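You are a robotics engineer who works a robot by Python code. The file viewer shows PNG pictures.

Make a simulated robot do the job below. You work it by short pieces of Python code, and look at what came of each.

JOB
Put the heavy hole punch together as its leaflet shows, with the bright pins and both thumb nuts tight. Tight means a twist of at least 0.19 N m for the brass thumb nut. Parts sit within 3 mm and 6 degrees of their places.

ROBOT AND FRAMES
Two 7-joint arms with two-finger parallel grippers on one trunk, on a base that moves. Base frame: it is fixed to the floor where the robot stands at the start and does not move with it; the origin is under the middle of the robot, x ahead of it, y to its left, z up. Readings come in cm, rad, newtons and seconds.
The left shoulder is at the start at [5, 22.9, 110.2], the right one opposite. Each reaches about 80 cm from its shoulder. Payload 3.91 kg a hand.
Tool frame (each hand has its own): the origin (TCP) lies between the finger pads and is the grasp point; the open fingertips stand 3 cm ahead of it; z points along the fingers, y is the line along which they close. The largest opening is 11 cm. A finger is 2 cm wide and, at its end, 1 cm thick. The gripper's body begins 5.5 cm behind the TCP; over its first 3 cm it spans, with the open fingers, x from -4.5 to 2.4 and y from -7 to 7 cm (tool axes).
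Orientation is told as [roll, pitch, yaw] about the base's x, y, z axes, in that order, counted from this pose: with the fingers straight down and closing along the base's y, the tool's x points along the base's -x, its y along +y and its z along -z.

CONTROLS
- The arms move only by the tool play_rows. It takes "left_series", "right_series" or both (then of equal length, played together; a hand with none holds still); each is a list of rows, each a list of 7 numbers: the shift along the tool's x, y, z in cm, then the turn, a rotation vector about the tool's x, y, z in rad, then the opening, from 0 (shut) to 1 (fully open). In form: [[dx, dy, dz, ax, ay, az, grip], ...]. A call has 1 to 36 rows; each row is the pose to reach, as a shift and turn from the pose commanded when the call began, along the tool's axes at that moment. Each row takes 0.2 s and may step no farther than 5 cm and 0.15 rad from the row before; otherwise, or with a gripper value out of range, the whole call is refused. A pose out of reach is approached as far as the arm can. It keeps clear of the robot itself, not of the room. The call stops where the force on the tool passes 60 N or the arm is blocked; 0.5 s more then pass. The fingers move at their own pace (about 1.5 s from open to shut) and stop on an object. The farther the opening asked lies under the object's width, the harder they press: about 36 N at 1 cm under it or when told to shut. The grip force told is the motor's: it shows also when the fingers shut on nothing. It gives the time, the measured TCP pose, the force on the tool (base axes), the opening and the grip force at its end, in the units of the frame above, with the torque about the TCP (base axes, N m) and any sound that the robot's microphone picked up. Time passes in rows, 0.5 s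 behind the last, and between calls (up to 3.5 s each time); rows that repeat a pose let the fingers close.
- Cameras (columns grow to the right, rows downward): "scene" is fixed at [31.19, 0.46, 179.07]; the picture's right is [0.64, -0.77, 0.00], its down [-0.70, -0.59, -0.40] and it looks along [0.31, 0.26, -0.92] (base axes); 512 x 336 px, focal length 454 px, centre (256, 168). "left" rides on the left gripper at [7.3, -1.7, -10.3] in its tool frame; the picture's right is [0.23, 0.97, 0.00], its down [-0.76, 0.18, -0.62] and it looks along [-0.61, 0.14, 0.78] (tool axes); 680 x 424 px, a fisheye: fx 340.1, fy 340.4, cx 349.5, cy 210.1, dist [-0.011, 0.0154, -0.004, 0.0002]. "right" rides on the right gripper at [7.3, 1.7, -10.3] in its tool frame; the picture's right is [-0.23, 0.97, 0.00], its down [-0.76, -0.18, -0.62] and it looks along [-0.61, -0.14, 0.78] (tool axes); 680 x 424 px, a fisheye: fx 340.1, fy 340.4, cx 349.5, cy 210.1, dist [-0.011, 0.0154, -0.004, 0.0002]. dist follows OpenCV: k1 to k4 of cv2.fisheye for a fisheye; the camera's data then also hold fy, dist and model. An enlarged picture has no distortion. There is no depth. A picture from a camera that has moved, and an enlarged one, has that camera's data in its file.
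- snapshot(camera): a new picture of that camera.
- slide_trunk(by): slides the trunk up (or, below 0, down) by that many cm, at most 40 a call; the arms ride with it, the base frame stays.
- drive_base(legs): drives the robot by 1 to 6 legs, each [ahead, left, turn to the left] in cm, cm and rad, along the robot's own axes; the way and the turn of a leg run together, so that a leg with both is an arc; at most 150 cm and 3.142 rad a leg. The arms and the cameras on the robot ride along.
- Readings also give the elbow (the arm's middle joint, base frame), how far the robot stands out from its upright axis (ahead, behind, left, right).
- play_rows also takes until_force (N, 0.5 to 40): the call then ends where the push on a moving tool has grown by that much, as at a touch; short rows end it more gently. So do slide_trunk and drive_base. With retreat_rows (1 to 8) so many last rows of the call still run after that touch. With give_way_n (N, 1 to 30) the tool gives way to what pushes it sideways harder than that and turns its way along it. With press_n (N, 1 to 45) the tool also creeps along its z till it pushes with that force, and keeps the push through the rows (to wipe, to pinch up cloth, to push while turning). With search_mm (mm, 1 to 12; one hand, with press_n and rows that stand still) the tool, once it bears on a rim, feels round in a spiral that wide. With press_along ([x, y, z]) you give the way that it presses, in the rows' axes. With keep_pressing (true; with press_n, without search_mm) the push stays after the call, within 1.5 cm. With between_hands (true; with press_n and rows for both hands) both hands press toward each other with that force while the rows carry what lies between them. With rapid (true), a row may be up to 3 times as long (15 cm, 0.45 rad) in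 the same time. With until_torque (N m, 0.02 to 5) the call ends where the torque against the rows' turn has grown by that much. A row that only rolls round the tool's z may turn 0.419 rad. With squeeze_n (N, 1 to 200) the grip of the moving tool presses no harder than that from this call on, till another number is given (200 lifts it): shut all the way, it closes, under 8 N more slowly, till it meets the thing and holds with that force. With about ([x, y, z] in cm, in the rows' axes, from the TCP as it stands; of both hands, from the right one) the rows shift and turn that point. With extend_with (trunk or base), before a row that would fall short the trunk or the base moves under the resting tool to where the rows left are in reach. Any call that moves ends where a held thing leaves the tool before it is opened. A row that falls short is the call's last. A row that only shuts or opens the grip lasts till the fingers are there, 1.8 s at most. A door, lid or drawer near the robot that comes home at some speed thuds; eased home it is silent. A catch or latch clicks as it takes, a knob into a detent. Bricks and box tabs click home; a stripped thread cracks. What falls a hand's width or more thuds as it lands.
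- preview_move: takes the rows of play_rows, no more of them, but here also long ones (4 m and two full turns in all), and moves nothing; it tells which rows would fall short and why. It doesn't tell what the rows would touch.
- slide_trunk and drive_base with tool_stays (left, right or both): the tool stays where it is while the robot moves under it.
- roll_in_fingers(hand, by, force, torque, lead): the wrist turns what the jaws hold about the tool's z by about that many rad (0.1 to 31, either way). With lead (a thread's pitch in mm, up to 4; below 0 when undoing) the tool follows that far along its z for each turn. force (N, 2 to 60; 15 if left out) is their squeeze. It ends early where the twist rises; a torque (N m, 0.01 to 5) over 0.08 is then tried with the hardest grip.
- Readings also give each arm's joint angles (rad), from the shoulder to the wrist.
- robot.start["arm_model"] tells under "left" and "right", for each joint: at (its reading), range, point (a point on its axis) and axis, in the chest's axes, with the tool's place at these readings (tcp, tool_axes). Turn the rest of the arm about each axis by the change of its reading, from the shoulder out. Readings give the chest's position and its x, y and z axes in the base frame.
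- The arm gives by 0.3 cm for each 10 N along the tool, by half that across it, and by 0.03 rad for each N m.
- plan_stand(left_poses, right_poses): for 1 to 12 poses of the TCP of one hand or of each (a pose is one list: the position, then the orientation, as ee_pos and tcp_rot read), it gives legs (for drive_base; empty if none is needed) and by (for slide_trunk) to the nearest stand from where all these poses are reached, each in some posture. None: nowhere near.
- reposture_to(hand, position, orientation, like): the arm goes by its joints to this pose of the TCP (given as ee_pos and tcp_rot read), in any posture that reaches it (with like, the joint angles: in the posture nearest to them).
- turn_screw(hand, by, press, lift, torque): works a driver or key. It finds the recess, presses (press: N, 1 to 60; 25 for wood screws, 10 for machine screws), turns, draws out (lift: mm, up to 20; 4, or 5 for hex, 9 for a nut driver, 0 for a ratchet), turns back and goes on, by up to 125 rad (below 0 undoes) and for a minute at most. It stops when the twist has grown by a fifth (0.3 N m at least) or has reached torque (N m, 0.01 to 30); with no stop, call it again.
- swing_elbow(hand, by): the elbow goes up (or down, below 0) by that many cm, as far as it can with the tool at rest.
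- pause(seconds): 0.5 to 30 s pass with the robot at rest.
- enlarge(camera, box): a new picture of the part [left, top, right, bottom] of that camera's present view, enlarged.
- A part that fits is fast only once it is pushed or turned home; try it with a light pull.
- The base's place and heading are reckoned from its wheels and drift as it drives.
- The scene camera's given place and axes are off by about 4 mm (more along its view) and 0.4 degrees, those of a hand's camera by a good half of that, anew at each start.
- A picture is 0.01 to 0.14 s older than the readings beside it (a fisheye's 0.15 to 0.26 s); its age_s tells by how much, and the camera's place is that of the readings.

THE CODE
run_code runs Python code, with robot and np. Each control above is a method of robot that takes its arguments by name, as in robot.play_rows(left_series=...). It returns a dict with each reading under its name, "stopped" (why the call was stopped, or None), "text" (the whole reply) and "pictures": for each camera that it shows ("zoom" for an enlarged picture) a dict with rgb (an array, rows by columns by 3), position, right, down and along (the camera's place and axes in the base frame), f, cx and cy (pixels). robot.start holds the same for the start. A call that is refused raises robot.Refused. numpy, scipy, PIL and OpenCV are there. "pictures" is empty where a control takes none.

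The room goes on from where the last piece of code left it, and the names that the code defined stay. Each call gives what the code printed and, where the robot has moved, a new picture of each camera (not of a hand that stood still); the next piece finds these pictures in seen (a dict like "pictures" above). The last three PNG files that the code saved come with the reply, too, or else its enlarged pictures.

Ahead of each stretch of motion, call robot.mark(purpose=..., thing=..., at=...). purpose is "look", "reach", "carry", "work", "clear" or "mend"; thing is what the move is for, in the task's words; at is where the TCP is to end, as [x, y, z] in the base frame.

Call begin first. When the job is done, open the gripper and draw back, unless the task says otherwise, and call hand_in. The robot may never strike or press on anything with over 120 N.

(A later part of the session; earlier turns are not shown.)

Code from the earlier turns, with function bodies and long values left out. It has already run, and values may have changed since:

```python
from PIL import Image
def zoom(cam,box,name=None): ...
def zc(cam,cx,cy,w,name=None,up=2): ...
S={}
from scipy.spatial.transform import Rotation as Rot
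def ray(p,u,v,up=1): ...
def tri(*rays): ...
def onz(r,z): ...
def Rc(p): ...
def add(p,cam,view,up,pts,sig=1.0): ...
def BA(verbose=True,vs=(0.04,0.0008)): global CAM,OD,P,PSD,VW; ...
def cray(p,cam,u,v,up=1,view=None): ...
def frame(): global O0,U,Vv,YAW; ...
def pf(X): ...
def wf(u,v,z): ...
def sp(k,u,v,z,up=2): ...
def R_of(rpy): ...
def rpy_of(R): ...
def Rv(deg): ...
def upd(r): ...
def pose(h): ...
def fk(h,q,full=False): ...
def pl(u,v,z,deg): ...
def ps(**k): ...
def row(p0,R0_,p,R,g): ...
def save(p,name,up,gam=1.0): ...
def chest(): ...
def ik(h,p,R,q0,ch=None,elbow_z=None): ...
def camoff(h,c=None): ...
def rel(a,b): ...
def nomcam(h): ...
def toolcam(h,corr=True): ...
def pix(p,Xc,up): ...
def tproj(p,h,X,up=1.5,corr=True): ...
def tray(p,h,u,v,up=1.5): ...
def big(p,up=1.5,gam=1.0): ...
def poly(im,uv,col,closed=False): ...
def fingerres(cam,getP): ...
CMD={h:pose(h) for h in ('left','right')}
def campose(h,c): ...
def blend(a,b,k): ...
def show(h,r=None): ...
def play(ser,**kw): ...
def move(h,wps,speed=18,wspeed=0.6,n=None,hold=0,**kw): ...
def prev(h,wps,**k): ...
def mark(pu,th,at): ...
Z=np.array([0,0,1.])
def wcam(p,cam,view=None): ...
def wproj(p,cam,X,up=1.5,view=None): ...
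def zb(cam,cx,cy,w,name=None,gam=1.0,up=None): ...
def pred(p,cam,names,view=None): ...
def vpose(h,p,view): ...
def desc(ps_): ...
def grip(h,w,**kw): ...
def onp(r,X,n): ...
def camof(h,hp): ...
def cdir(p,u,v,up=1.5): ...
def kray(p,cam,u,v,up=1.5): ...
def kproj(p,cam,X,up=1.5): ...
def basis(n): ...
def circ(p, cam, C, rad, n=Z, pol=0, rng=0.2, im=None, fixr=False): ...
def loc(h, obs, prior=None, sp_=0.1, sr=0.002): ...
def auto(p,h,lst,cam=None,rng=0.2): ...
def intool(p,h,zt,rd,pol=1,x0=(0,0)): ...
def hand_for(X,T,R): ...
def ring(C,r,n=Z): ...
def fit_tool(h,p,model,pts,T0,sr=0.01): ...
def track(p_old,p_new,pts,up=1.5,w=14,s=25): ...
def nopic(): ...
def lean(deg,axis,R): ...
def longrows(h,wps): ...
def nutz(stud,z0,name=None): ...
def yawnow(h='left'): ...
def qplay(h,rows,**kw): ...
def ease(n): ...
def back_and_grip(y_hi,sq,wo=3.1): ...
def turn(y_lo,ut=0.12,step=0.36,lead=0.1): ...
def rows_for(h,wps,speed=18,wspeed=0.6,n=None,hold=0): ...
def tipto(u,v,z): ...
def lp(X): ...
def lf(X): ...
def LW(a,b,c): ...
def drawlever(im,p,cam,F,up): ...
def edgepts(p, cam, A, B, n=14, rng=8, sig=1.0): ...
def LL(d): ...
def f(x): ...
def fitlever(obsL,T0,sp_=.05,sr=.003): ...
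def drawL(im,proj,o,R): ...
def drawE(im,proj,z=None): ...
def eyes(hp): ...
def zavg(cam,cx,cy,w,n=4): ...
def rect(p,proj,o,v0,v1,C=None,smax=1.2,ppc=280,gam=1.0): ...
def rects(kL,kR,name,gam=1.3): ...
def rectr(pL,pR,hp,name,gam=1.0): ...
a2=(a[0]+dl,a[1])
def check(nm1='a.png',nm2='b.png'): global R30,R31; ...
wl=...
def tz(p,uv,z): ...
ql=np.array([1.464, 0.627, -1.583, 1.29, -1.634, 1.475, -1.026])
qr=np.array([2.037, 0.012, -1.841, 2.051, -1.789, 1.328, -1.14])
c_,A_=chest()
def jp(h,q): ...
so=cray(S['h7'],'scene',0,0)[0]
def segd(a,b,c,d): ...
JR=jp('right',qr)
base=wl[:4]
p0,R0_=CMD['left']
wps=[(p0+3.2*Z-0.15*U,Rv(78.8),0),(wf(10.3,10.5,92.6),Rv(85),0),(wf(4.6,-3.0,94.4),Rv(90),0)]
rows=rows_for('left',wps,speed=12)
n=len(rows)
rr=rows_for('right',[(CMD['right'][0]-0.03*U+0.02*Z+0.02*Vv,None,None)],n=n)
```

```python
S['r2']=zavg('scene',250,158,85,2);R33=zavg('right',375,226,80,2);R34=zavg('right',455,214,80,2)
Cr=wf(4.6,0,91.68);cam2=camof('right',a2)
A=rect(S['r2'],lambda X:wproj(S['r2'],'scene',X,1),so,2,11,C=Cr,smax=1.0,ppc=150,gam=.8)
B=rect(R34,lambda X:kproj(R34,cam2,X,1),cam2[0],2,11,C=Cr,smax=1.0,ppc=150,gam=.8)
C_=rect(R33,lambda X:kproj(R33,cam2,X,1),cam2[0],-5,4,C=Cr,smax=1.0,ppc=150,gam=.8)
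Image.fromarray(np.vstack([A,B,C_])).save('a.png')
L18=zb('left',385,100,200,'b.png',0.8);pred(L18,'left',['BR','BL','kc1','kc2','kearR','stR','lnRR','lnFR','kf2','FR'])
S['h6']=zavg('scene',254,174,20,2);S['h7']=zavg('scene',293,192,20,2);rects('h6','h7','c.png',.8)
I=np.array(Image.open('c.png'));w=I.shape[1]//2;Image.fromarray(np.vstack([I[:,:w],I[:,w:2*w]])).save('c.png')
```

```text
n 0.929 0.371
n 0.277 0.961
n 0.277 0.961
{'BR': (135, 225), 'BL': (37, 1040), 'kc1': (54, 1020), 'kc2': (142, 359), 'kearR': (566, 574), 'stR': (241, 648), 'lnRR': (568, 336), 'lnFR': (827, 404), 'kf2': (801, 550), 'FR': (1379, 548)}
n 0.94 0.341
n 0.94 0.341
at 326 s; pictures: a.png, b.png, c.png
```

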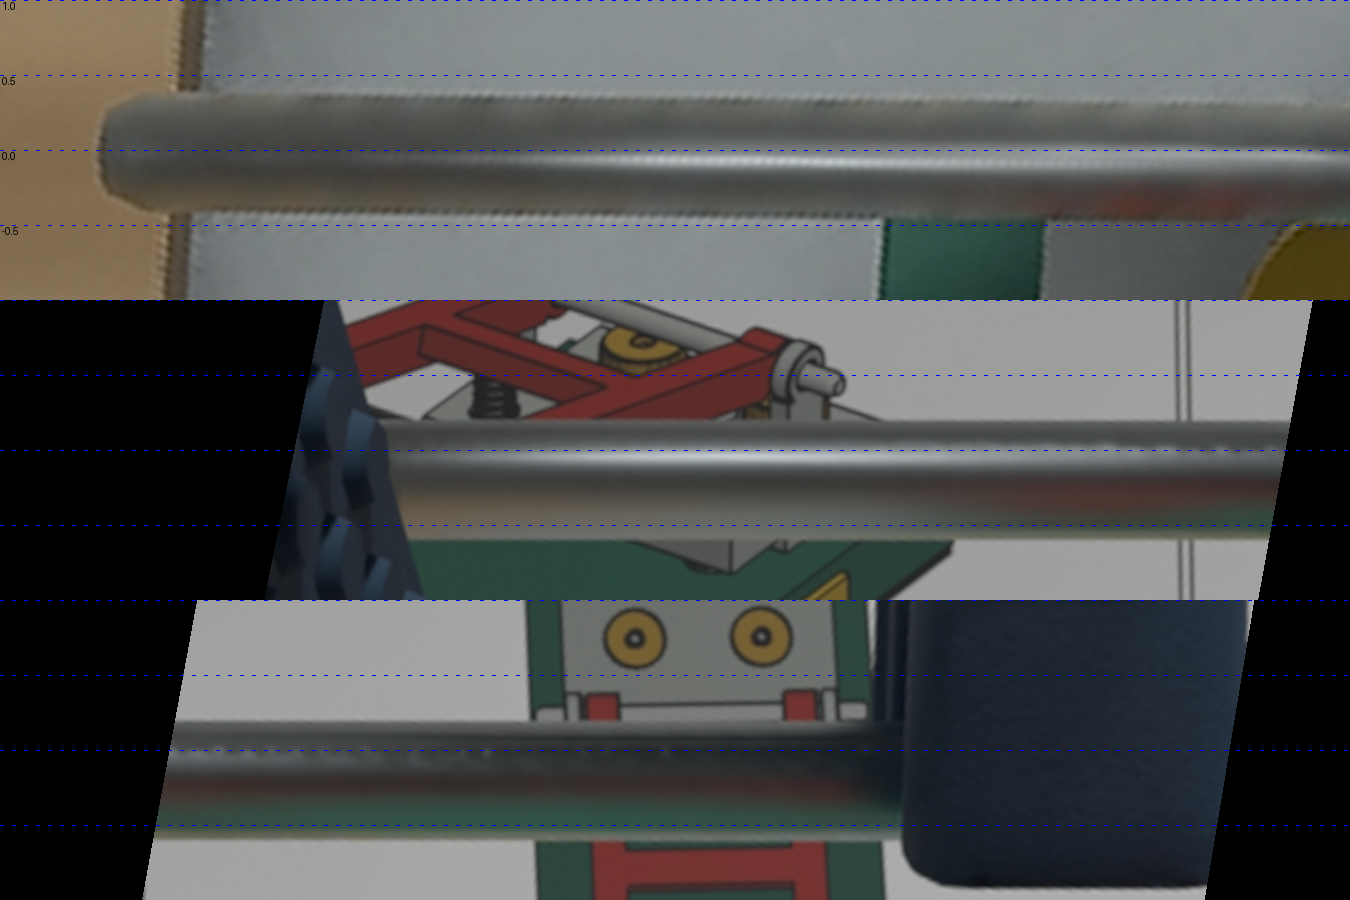

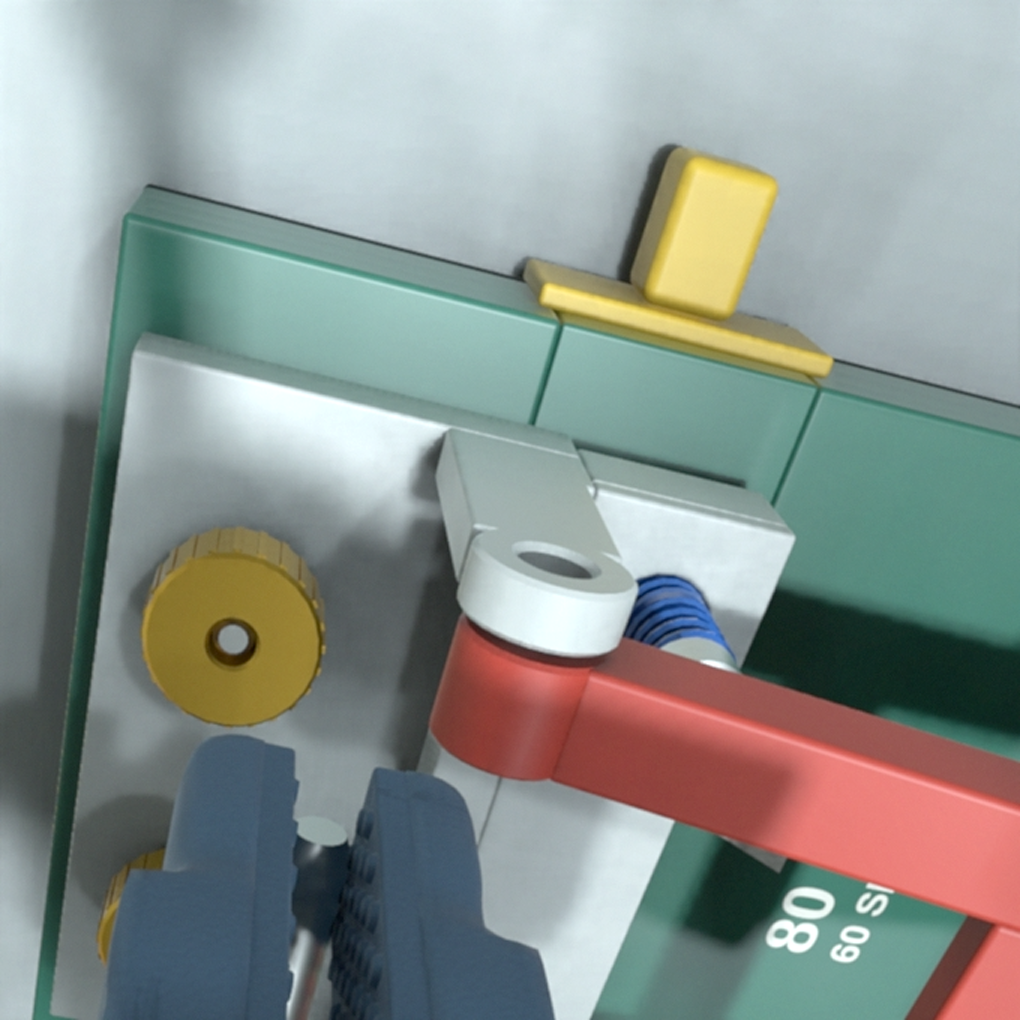

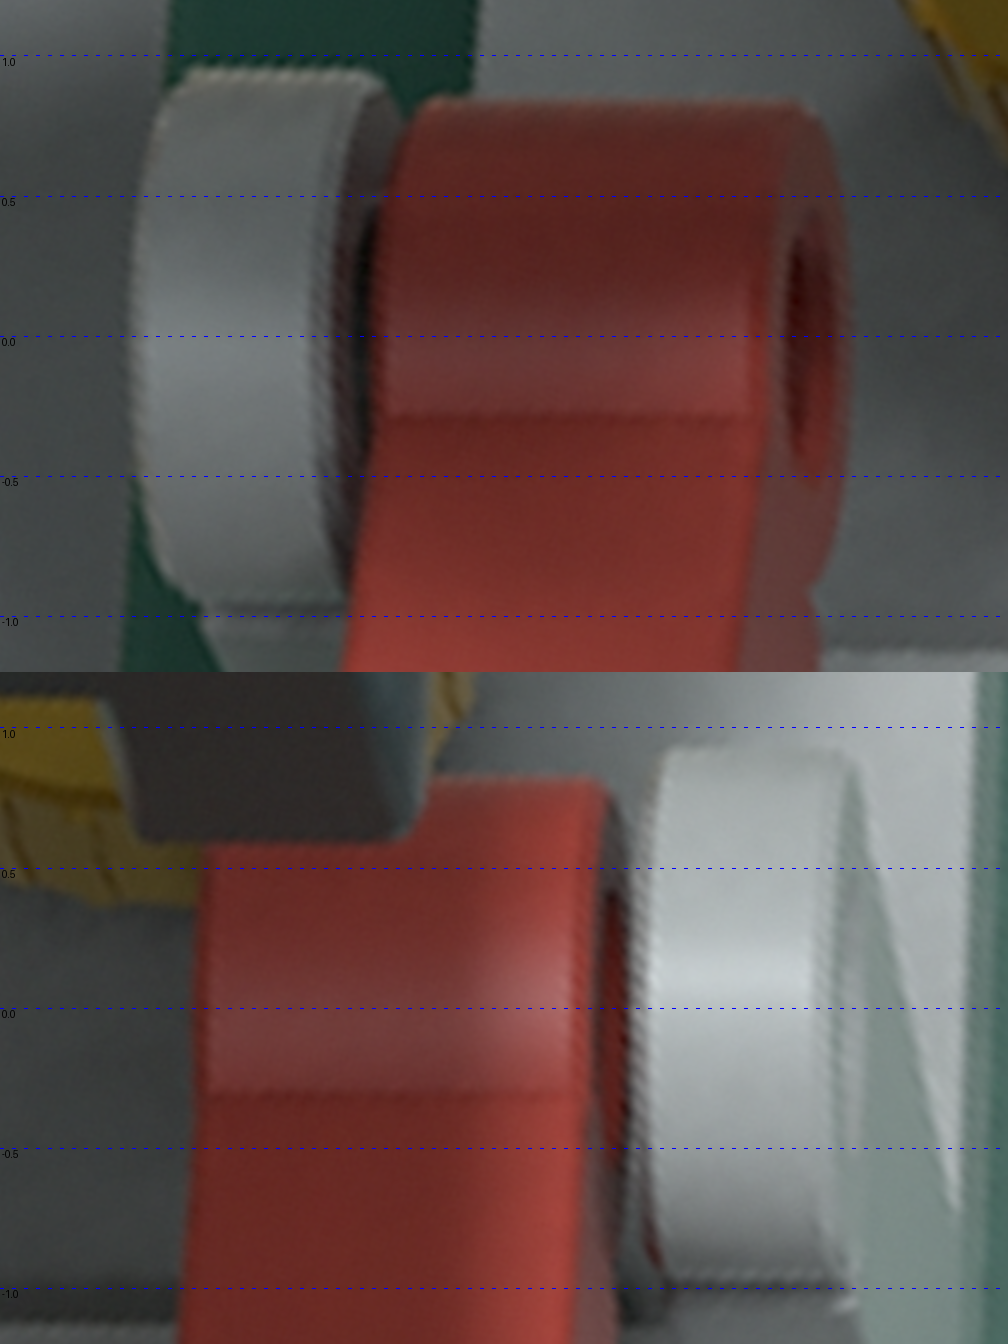

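```python
b1=loc('left',[(L18,{'BR':(126,217),'kc2':(133,352),'kearR':(557,561),'stR':(233,639),'lnRR':(561,324),'lnFR':(821,390),'kf2':(796,537),'kc1':(50,1014)})],sp_=.15,sr=.003)
R30=zavg('right',432,182,36,2);R31=zavg('right',317,202,36,2);rectr(R30,R31,a2,'a.png',0.8)
I=np.array(Image.open('a.png'));w=I.shape[1]//2;Image.fromarray(np.vstack([I[:,:w],I[:,w:2*w]])).save('a.png')
L19=zavg('left',80,70,140,2);L20=zavg('left',575,60,120,2)
Image.fromarray(big(L19,1.5,.8)).save('b.png');Image.fromarray(big(L20,1.5,.8)).save('c.png')
print(list(P.keys()))
```

```text
loc (array([ 4.536, -3.009, 94.214]), array([ 0.05, -0.14, 89.68])) res [0.8 1.2 0.1 0.6 0.7 1.  0.8 0.5] cmd [ 4.6 -3.  94.4]
n 0.406 0.914
n 0.406 0.914
['BL', 'BR', 'FL', 'FLb', 'FR', 'FRb', 'barRi', 'bdFL', 'bdFR', 'c1', 'c2', 'cb1', 'cb2', 'cb3', 'dieA', 'dieB', 'drE', 'drS', 'earL', 'earRi', 'f1', 'f2', 'h1', 'h2', 'hLo', 'knF', 'knR', 'lnFL', 'lnFR', 'lnRL', 'lnRR', 'lvLo', 'lvRi', 'nutA', 'nutB', 'pbFL', 'pbFR', 'pinA', 'pinB', 'pkL', 'pkR', 'plF', 'plR', 'rodL', 'rodR', 's1', 's2', 'sprA', 'sprB', 'stL', 'stR', 'tri', 'triL', 'triR', 'ks1', 'ks2', 'kf1', 'kf2', 'kbarRi', 'kh1', 'kh2', 'kc1', 'kc2', 'kearL', 'kearRi', 'kearR', 'kearLi', 'pinBr', 'pbBR', 'pinCr', 'bdBR', 'pinAr']
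at 326 s; pictures: a.png, b.png, c.png
```

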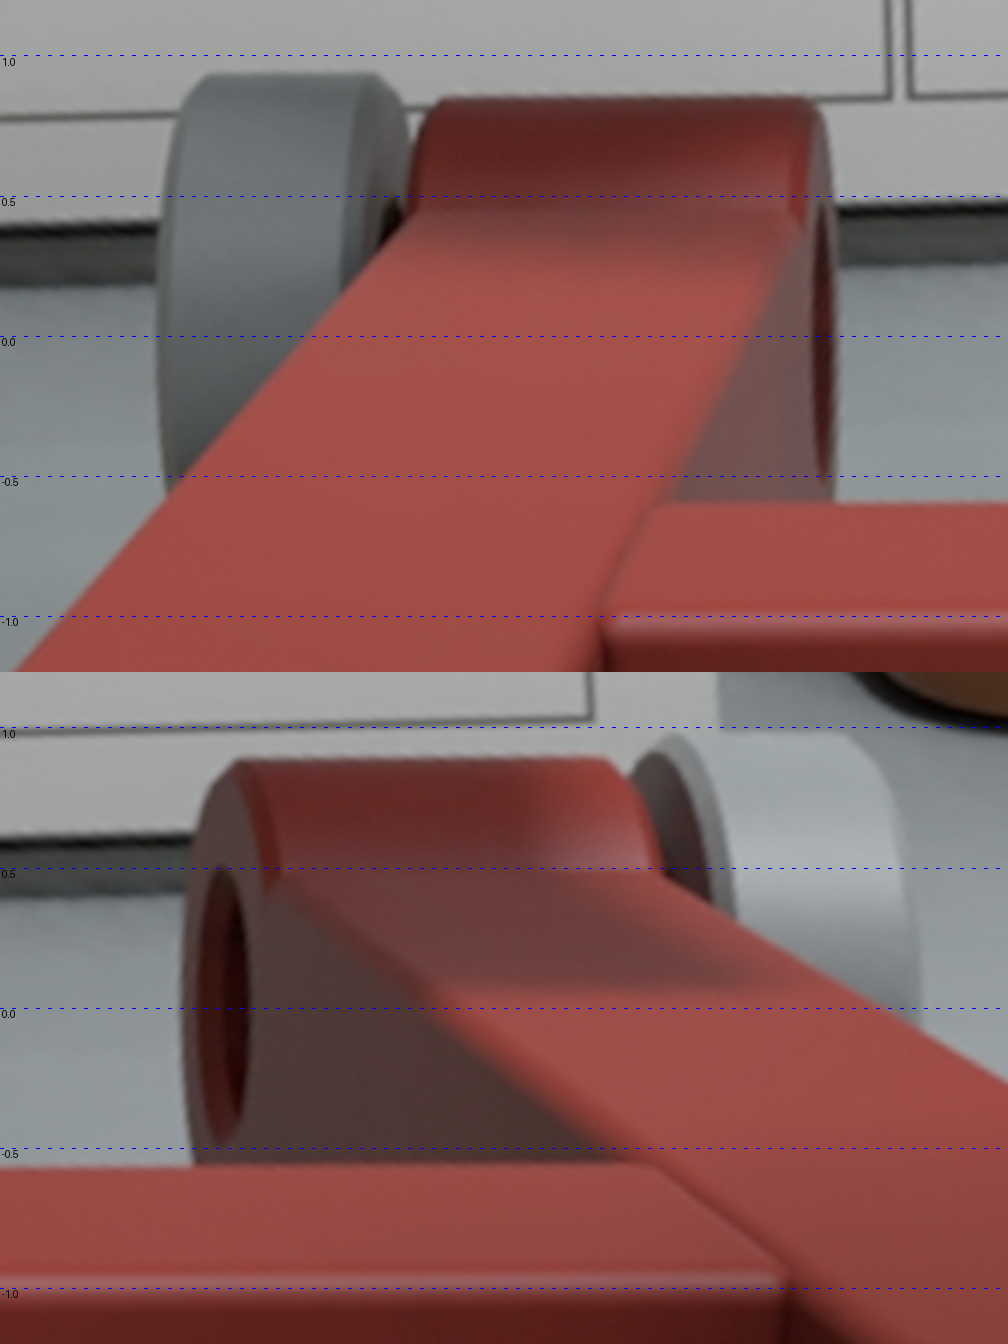

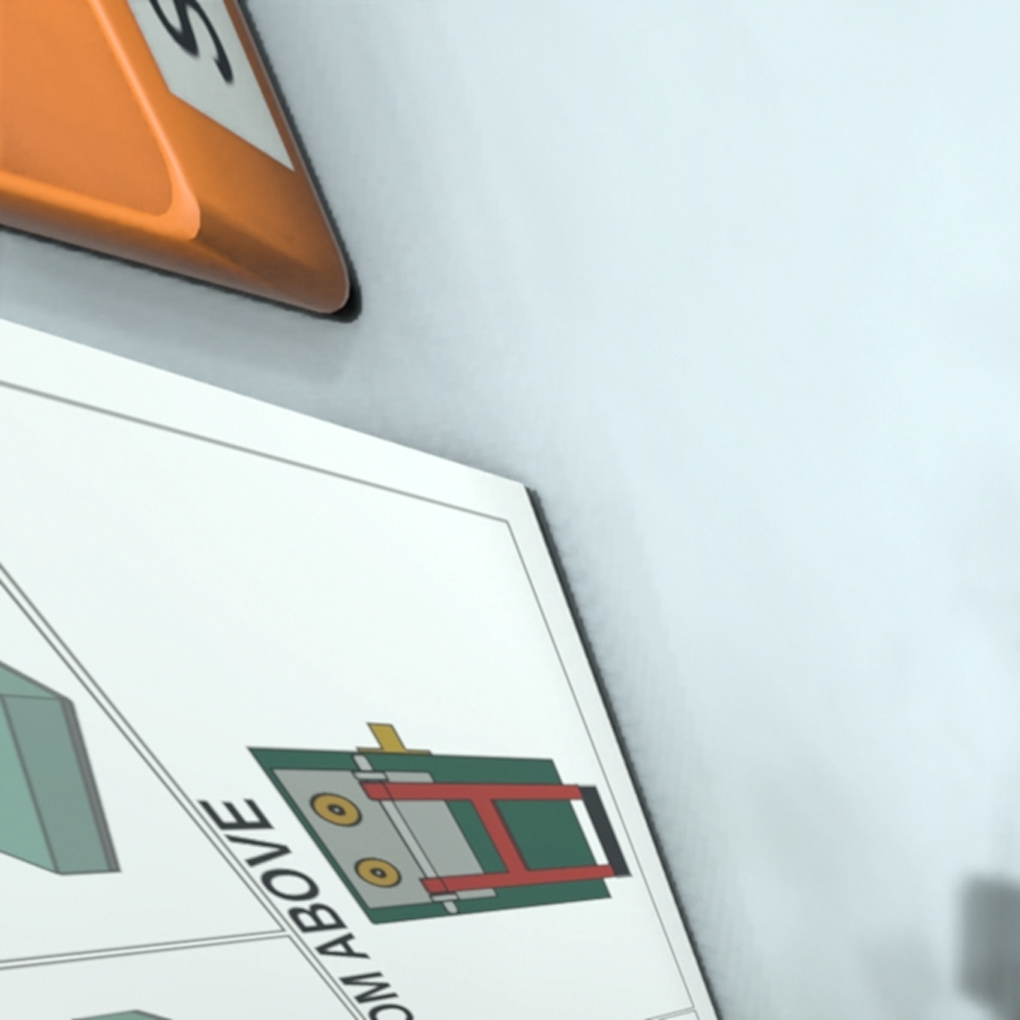

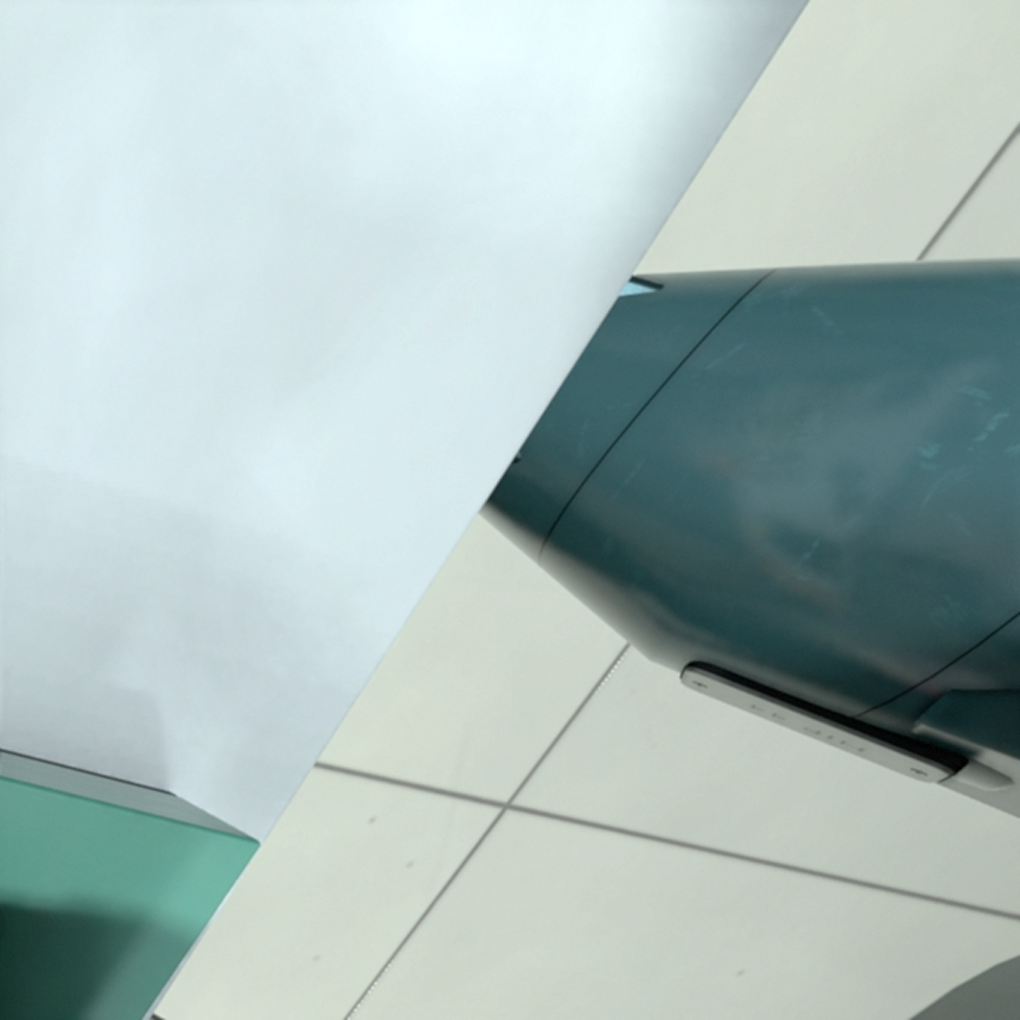

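```python
camL=camof('left',b1);camL1=camL
P['tile']=onz(kray(L20,camL,508,805),0);P['te1']=onz(kray(L20,camL,810,0),79.9);P['te2']=onz(kray(L20,camL,316,763),79.9);P['kFRb']=onz(kray(L20,camL,173,793),79.95);P['kBRb']=onz(kray(L18,camL,148,186),79.95)
P['lfc']=onz(kray(L19,camL,526,486),80.2)
print({n:pf(P[n]).round(2) for n in ('tile','te1','te2','kFRb','kBRb','lfc')})
CMD['left']=(b1[0],blend(CMD['left'],b1,.8)[1])
TR=np.array([0.0,-0.025,2.77]);AX=wf(2.4,0,88.76)
def hv(v,dz=0): return hand_for(AX+v*Vv+dz*Z,TR,Rv(90))
print(pf(hv(-19.55)))
wps=[(hv(-15,2.7)+0.2*U,Rv(90),0),(hv(-19.45,2.0),None,0),(hv(-19.55),None,0)]
rows=rows_for('left',wps,speed=8);n=len(rows)
rr=rows_for('right',[(CMD['right'][0]+0.04*U+0.01*Z-0.03*Vv,None,None)],n=n)
p0,R0_=CMD['left'];print([tuple(pf(p0+R0_@np.array(q[:3]))[1:].round(1).tolist()) for q in rows])
pv=robot.preview_move(left_series=rows,right_series=rr)['text'];print(n,pv)
if 'every row' in pv:
    r=play({'left':rows,'right':rr});print(pf(np.array(r['left_elbow'])))
    S['r3']=zb('scene',300,200,150,'a.png',0.8);R35=zb('right',300,200,110,'b.png',0.7)
```

```text
{'tile': array([-94.36,  -1.7 ,   0.  ]), 'te1': array([-12.88, -18.02,  79.9 ]), 'te2': array([-13.22,  -8.05,  79.9 ]), 'kFRb': array([-10.92,  -7.01,  79.95]), 'kBRb': array([ 7.96, -6.94, 79.95]), 'lfc': array([ 24.66, -11.44,  80.2 ])}
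[  2.375 -19.55   91.53 ]
[(-3.6, 94.2), (-4.8, 94.2), (-6.3, 94.2), (-7.9, 94.2), (-9.4, 94.2), (-10.9, 94.2), (-12.4, 94.2), (-13.9, 94.2), (-15.4, 94.2), (-17.3, 94.1), (-19.0, 93.8), (-19.5, 93.3), (-19.5, 92.2), (-19.5, 91.5)]
14 every row is in reach
left meas [  2.426 -19.698  91.73 ] rot [ 0.06 -0.06 89.82] cmd [  2.375 -19.55   91.53 ] w 0.67 gf 36.2 F [-0.1, 0.1, -1.2] T [-0.01, -0.02, 0.05] q [1.613, -0.215, -1.559, 0.948, -1.541, 1.599, -0.325]
right meas [-9.007  0.057 93.92 ] rot [  0.   -31.23  -0.13] cmd [-8.99   0.021 93.889] w 9.42 gf 35.6 F [-0.4, -0.8, 0.0] T [0.04, -0.07, -0.02] q [2.039, 0.012, -1.84, 2.053, -1.789, 1.33, -1.14]
stopped: None {"left joints allow a turn about the tool's z of": [2.618, -3.316], "right joints allow a turn about the tool's z of": [1.222, -1.92]} chest z [14.62, 8.17, 108.49]
[ -8.912   8.219 109.87 ]
at 330 s; pictures: scene, left, a.png, b.png
```

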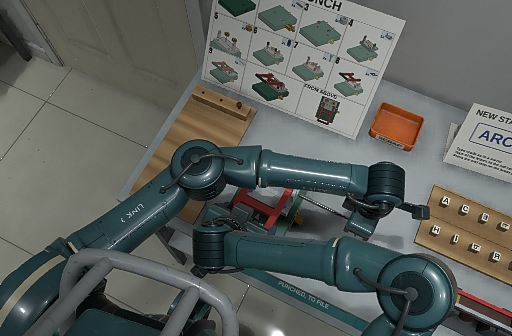

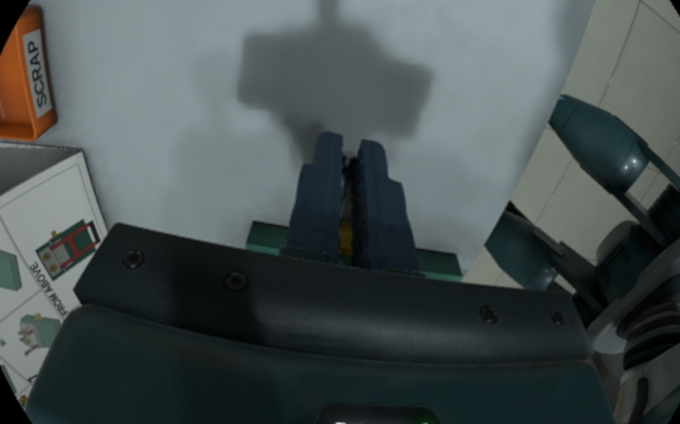

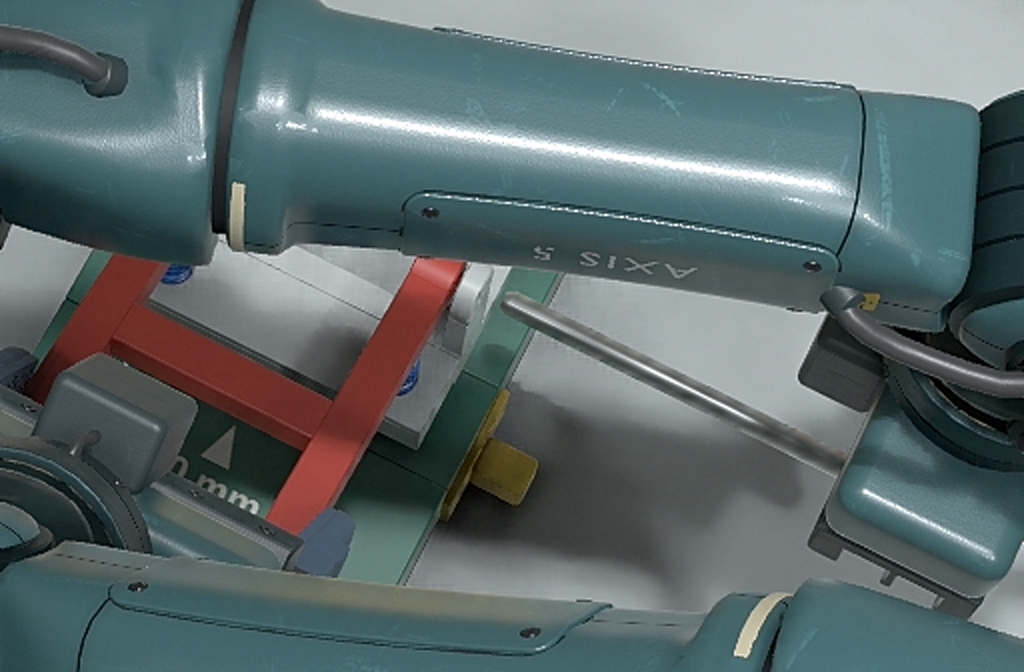

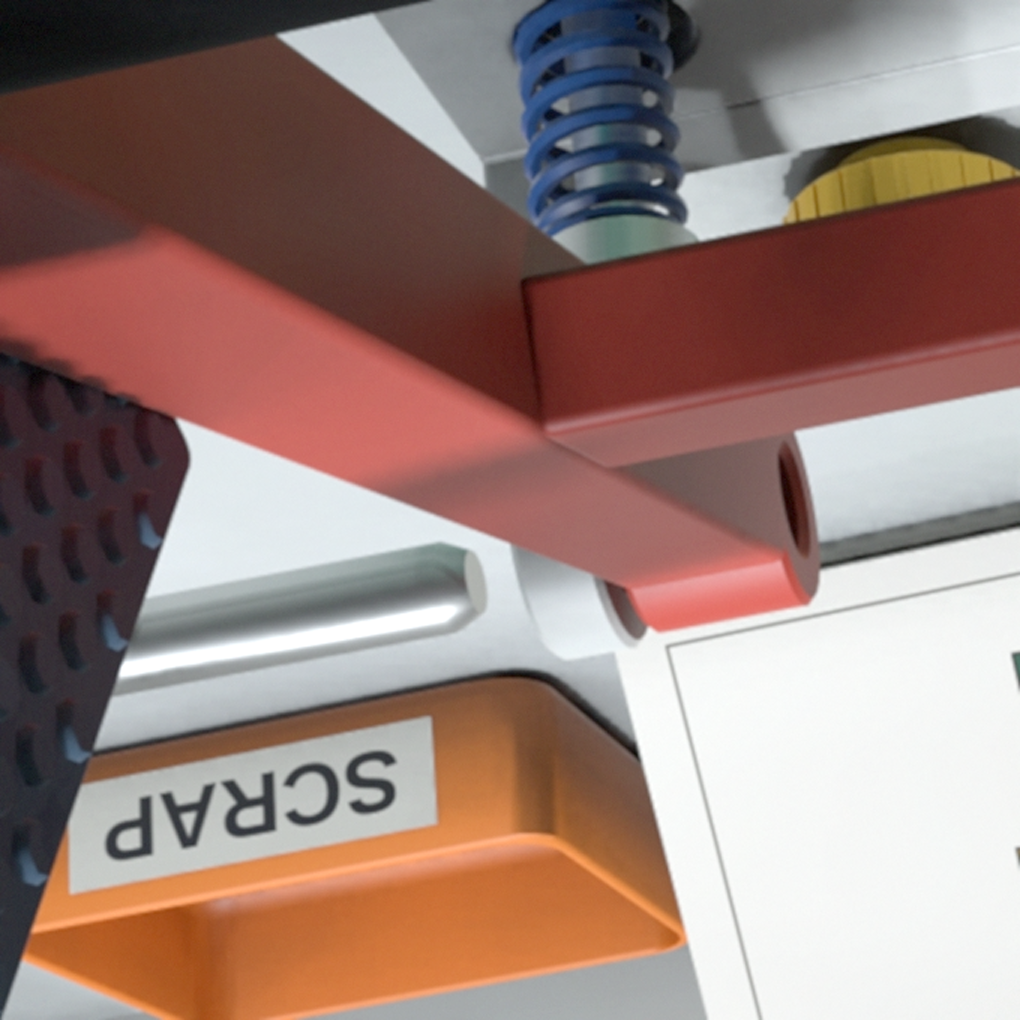

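```python
def rodcheck(name='a.png',v0=-12,v1=-3):
    global R36,R37
    S['r4']=zavg('scene',303,199,85,2);S['r5']=zavg('scene',330,208,85,2);R36=zavg('right',298,204,75,2)
    A=rect(S['r4'],lambda X:wproj(S['r4'],'scene',X,1),so,v0,v1,ppc=150,gam=.8)
    A2=rect(S['r5'],lambda X:wproj(S['r5'],'scene',X,1),so,-19,-10,ppc=150,gam=.8)
    B=rect(R36,lambda X:kproj(R36,cam2,X,1),cam2[0],v0,v1,ppc=150,gam=.8)
    Image.fromarray(np.vstack([A,A2,B])).save(name)
rodcheck()
R30=zavg('right',432,182,36,2);R31=zavg('right',317,202,36,2);rectr(R30,R31,a2,'b.png',0.8)
I=np.array(Image.open('b.png'));w=I.shape[1]//2;Image.fromarray(np.vstack([I[:,:w],I[:,w:2*w]])).save('b.png')
```

```text
n 0.94 0.341
n 0.94 0.341
n 0.406 0.914
n 0.406 0.914
n 0.406 0.914
at 330 s; pictures: a.png, b.png
```

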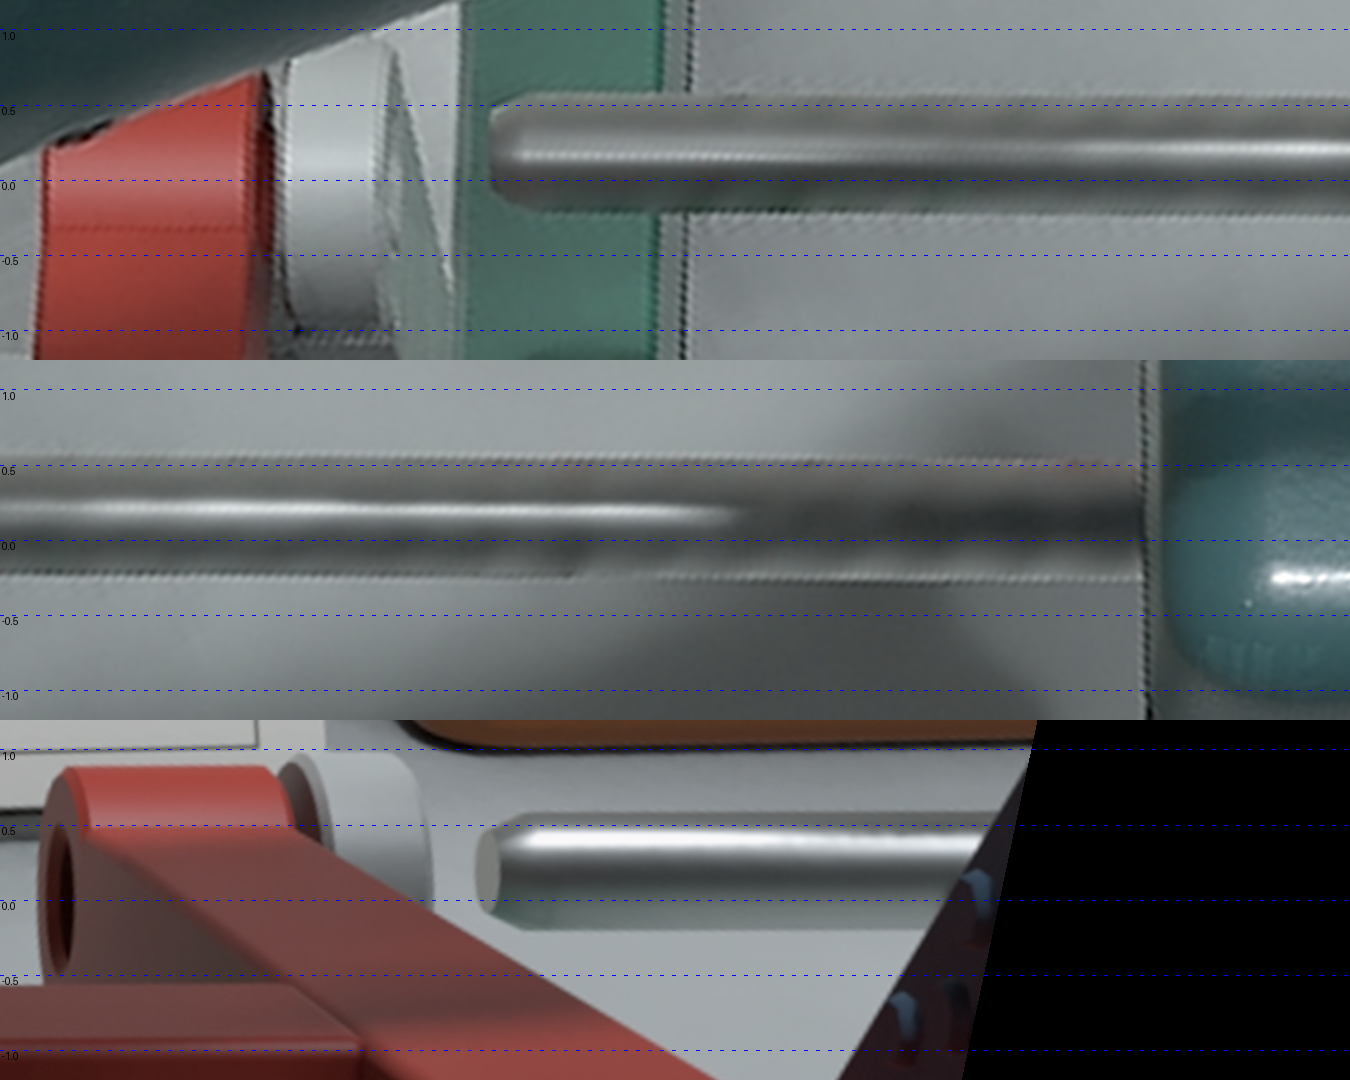

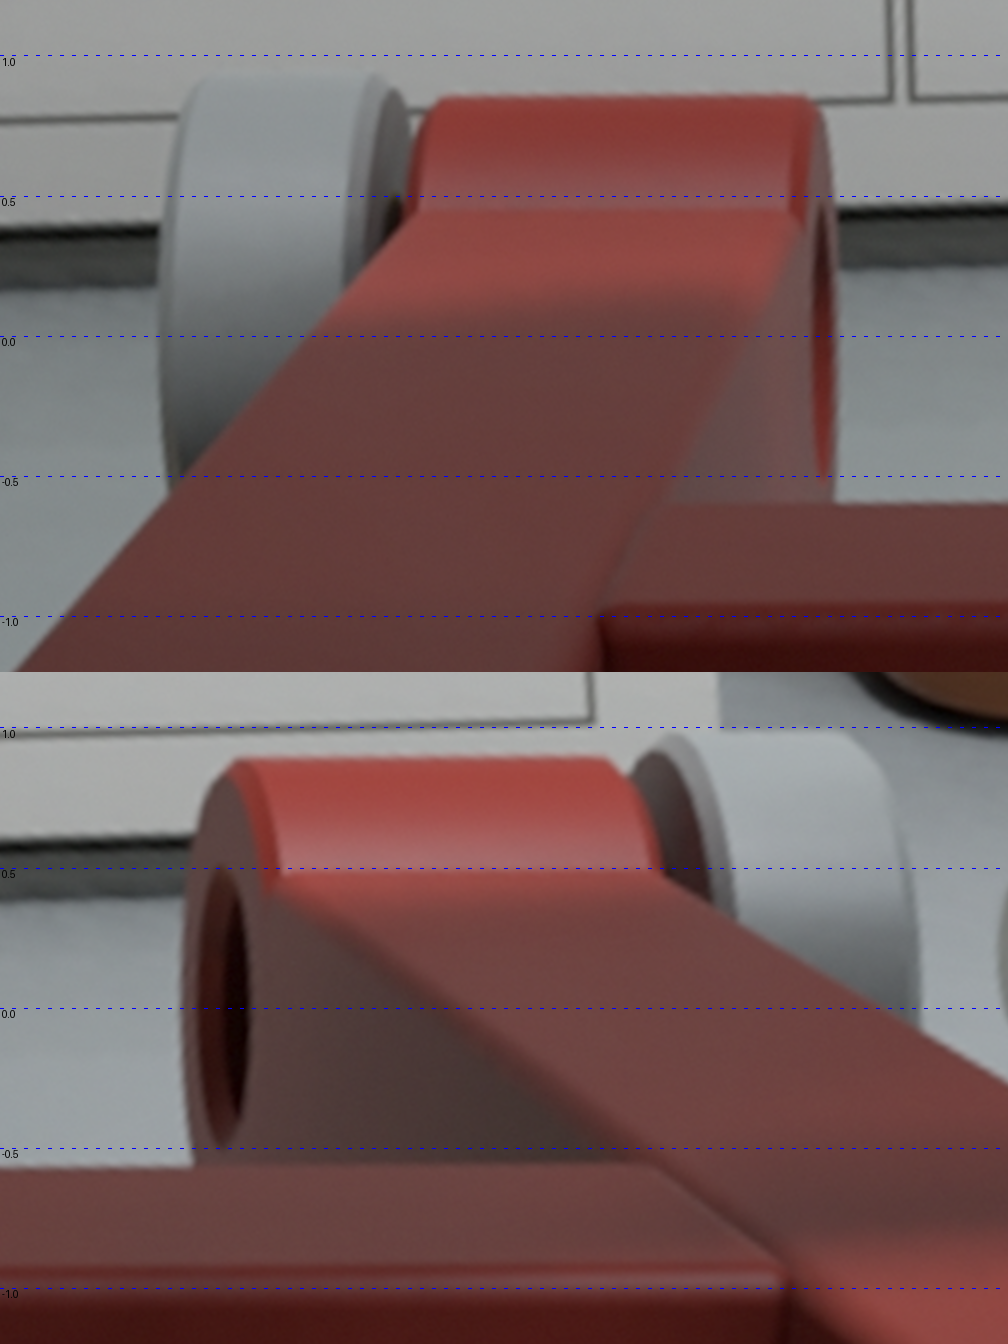

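```python
def solve(n1,n2): return np.linalg.solve([[.406,.914],[.94,.341]],[n1,n2])
p0,R0_=CMD['left'];Rn=Rot.from_rotvec(0.0035*Z).as_matrix()@R0_
rows=rows_for('left',[(p0-0.158*U-0.078*Z+0.5*Vv,Rn,0)],n=3)
rr=rows_for('right',[(CMD['right'][0]+0.05*U+0.01*Z-0.02*Vv,None,None)],n=3)
r=play({'left':rows,'right':rr});rodcheck()
```

```text
left meas [  2.07  -19.103  91.58 ] rot [-0.11 -0.06 90.23] cmd [  2.217 -19.05   91.452] w 0.67 gf 36.2 F [-0.3, 0.4, -0.3] T [-0.01, 0.0, 0.01] q [1.611, -0.188, -1.559, 0.991, -1.541, 1.595, -0.298]
right meas [-9.004 -0.077 93.88 ] rot [  0.06 -31.23  -0.13] cmd [-8.94   0.001 93.899] w 9.42 gf 36.0 F [-0.6, 0.5, -0.6] T [0.03, -0.05, 0.05] q [2.039, 0.016, -1.841, 2.054, -1.789, 1.328, -1.141]
stopped: None {"left joints allow a turn about the tool's z of": [2.618, -3.316], "right joints allow a turn about the tool's z of": [1.396, -1.92]} chest z [14.62, 8.17, 108.49]
n 0.94 0.341
n 0.94 0.341
n 0.406 0.914
at 331 s; pictures: scene, left, a.png
```

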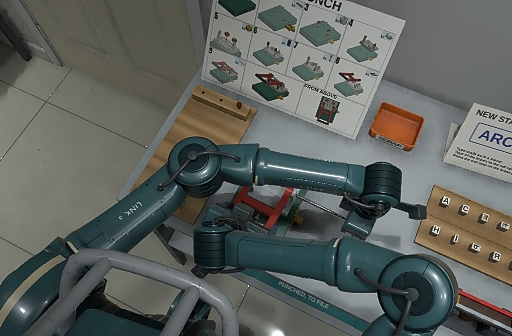

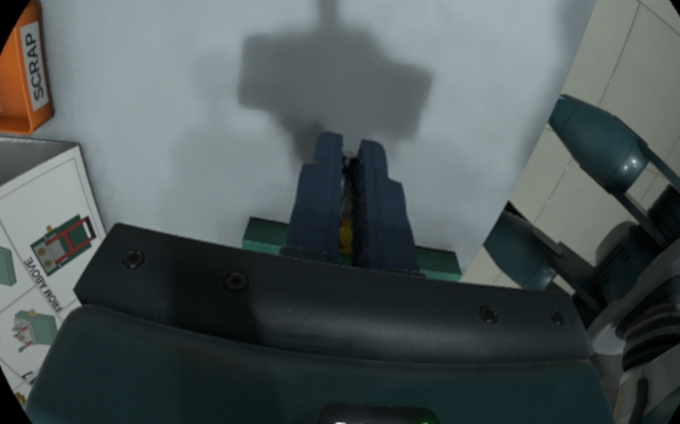

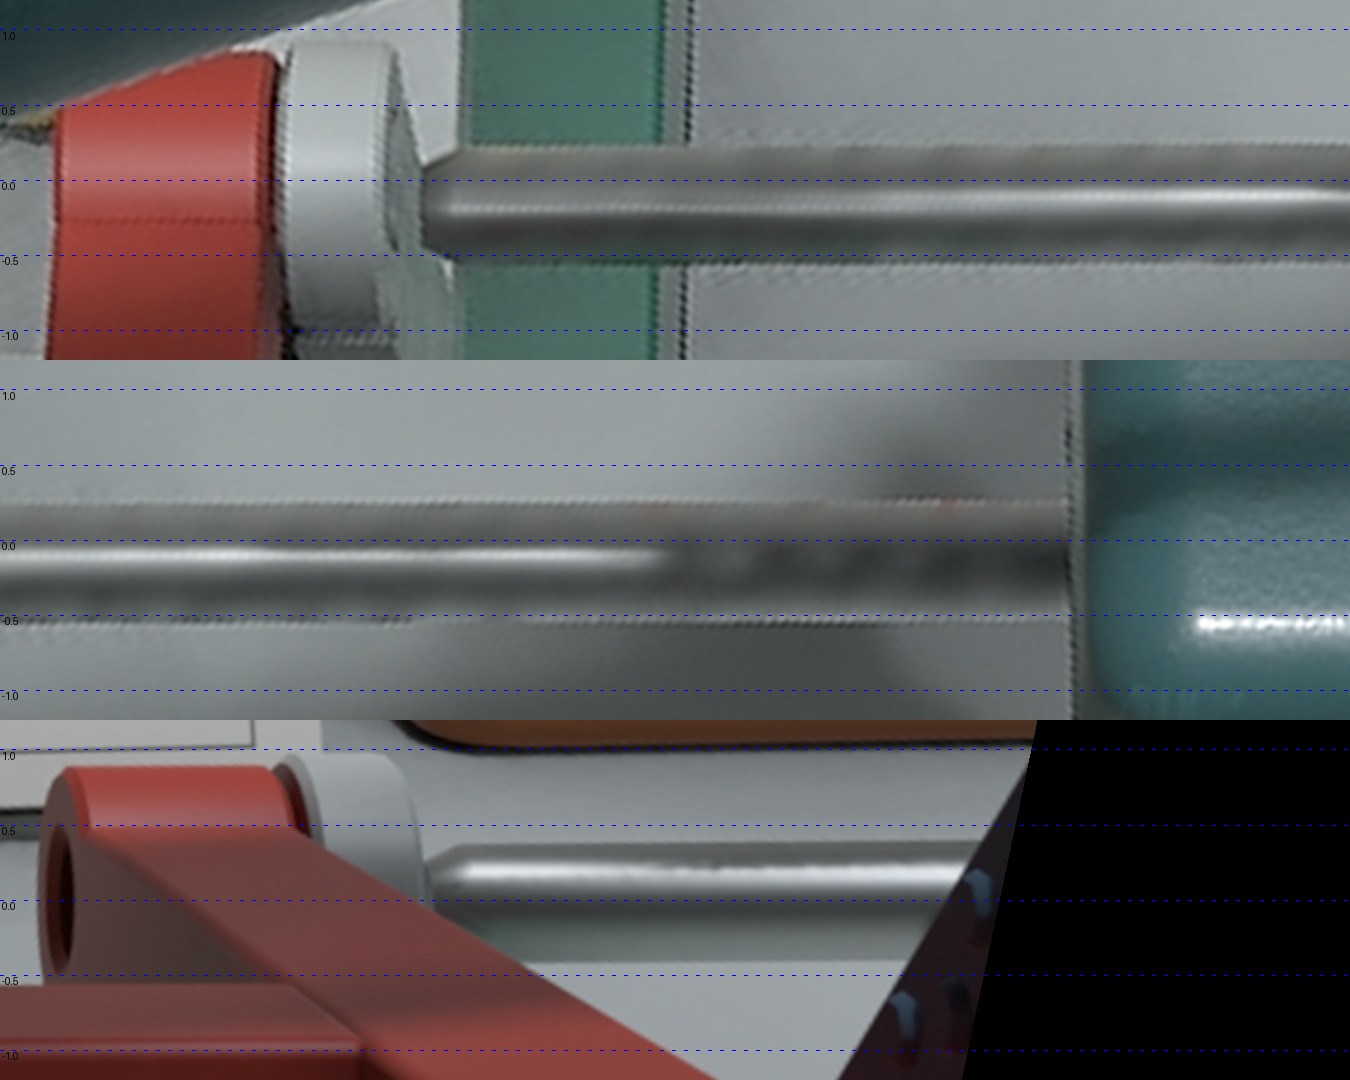

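```python
mark('work','hinge rod',hv(-6.55))
p0,R0_=CMD['left'];Rn=Rot.from_rotvec(-0.004*Z).as_matrix()@R0_;p1=p0+0.10*U-0.02*Z
r=move('left',[(p1+0.25*Vv,Rn,0),(p1+0.6*Vv,Rn,0),(p1+3.6*Vv,Rn,0)],speed=1.2,until_force=5,hold=2)
LAST=(p1+3.6*Vv,Rn)
rodcheck(v0=-10,v1=-1)
```

```text
left meas [  2.424 -15.541  91.5  ] rot [-0.   -0.06 90.23] cmd [  2.317 -15.45   91.432] w 0.67 gf 35.9 F [0.9, 0.2, -0.4] T [-0.01, -0.02, -0.03] q [1.611, -0.058, -1.559, 1.157, -1.539, 1.595, -0.265]
stopped: None {'left_mean force': [0.16, -0.24, -0.8], 'right_mean force': [-0.39, 0.55, -0.61], "left joints allow a turn about the tool's z of": [2.618, -3.316]} chest z [14.62, 8.18, 108.49]
n 0.94 0.341
n 0.94 0.341
n 0.406 0.914
at 335 s; pictures: scene, left, a.png
```

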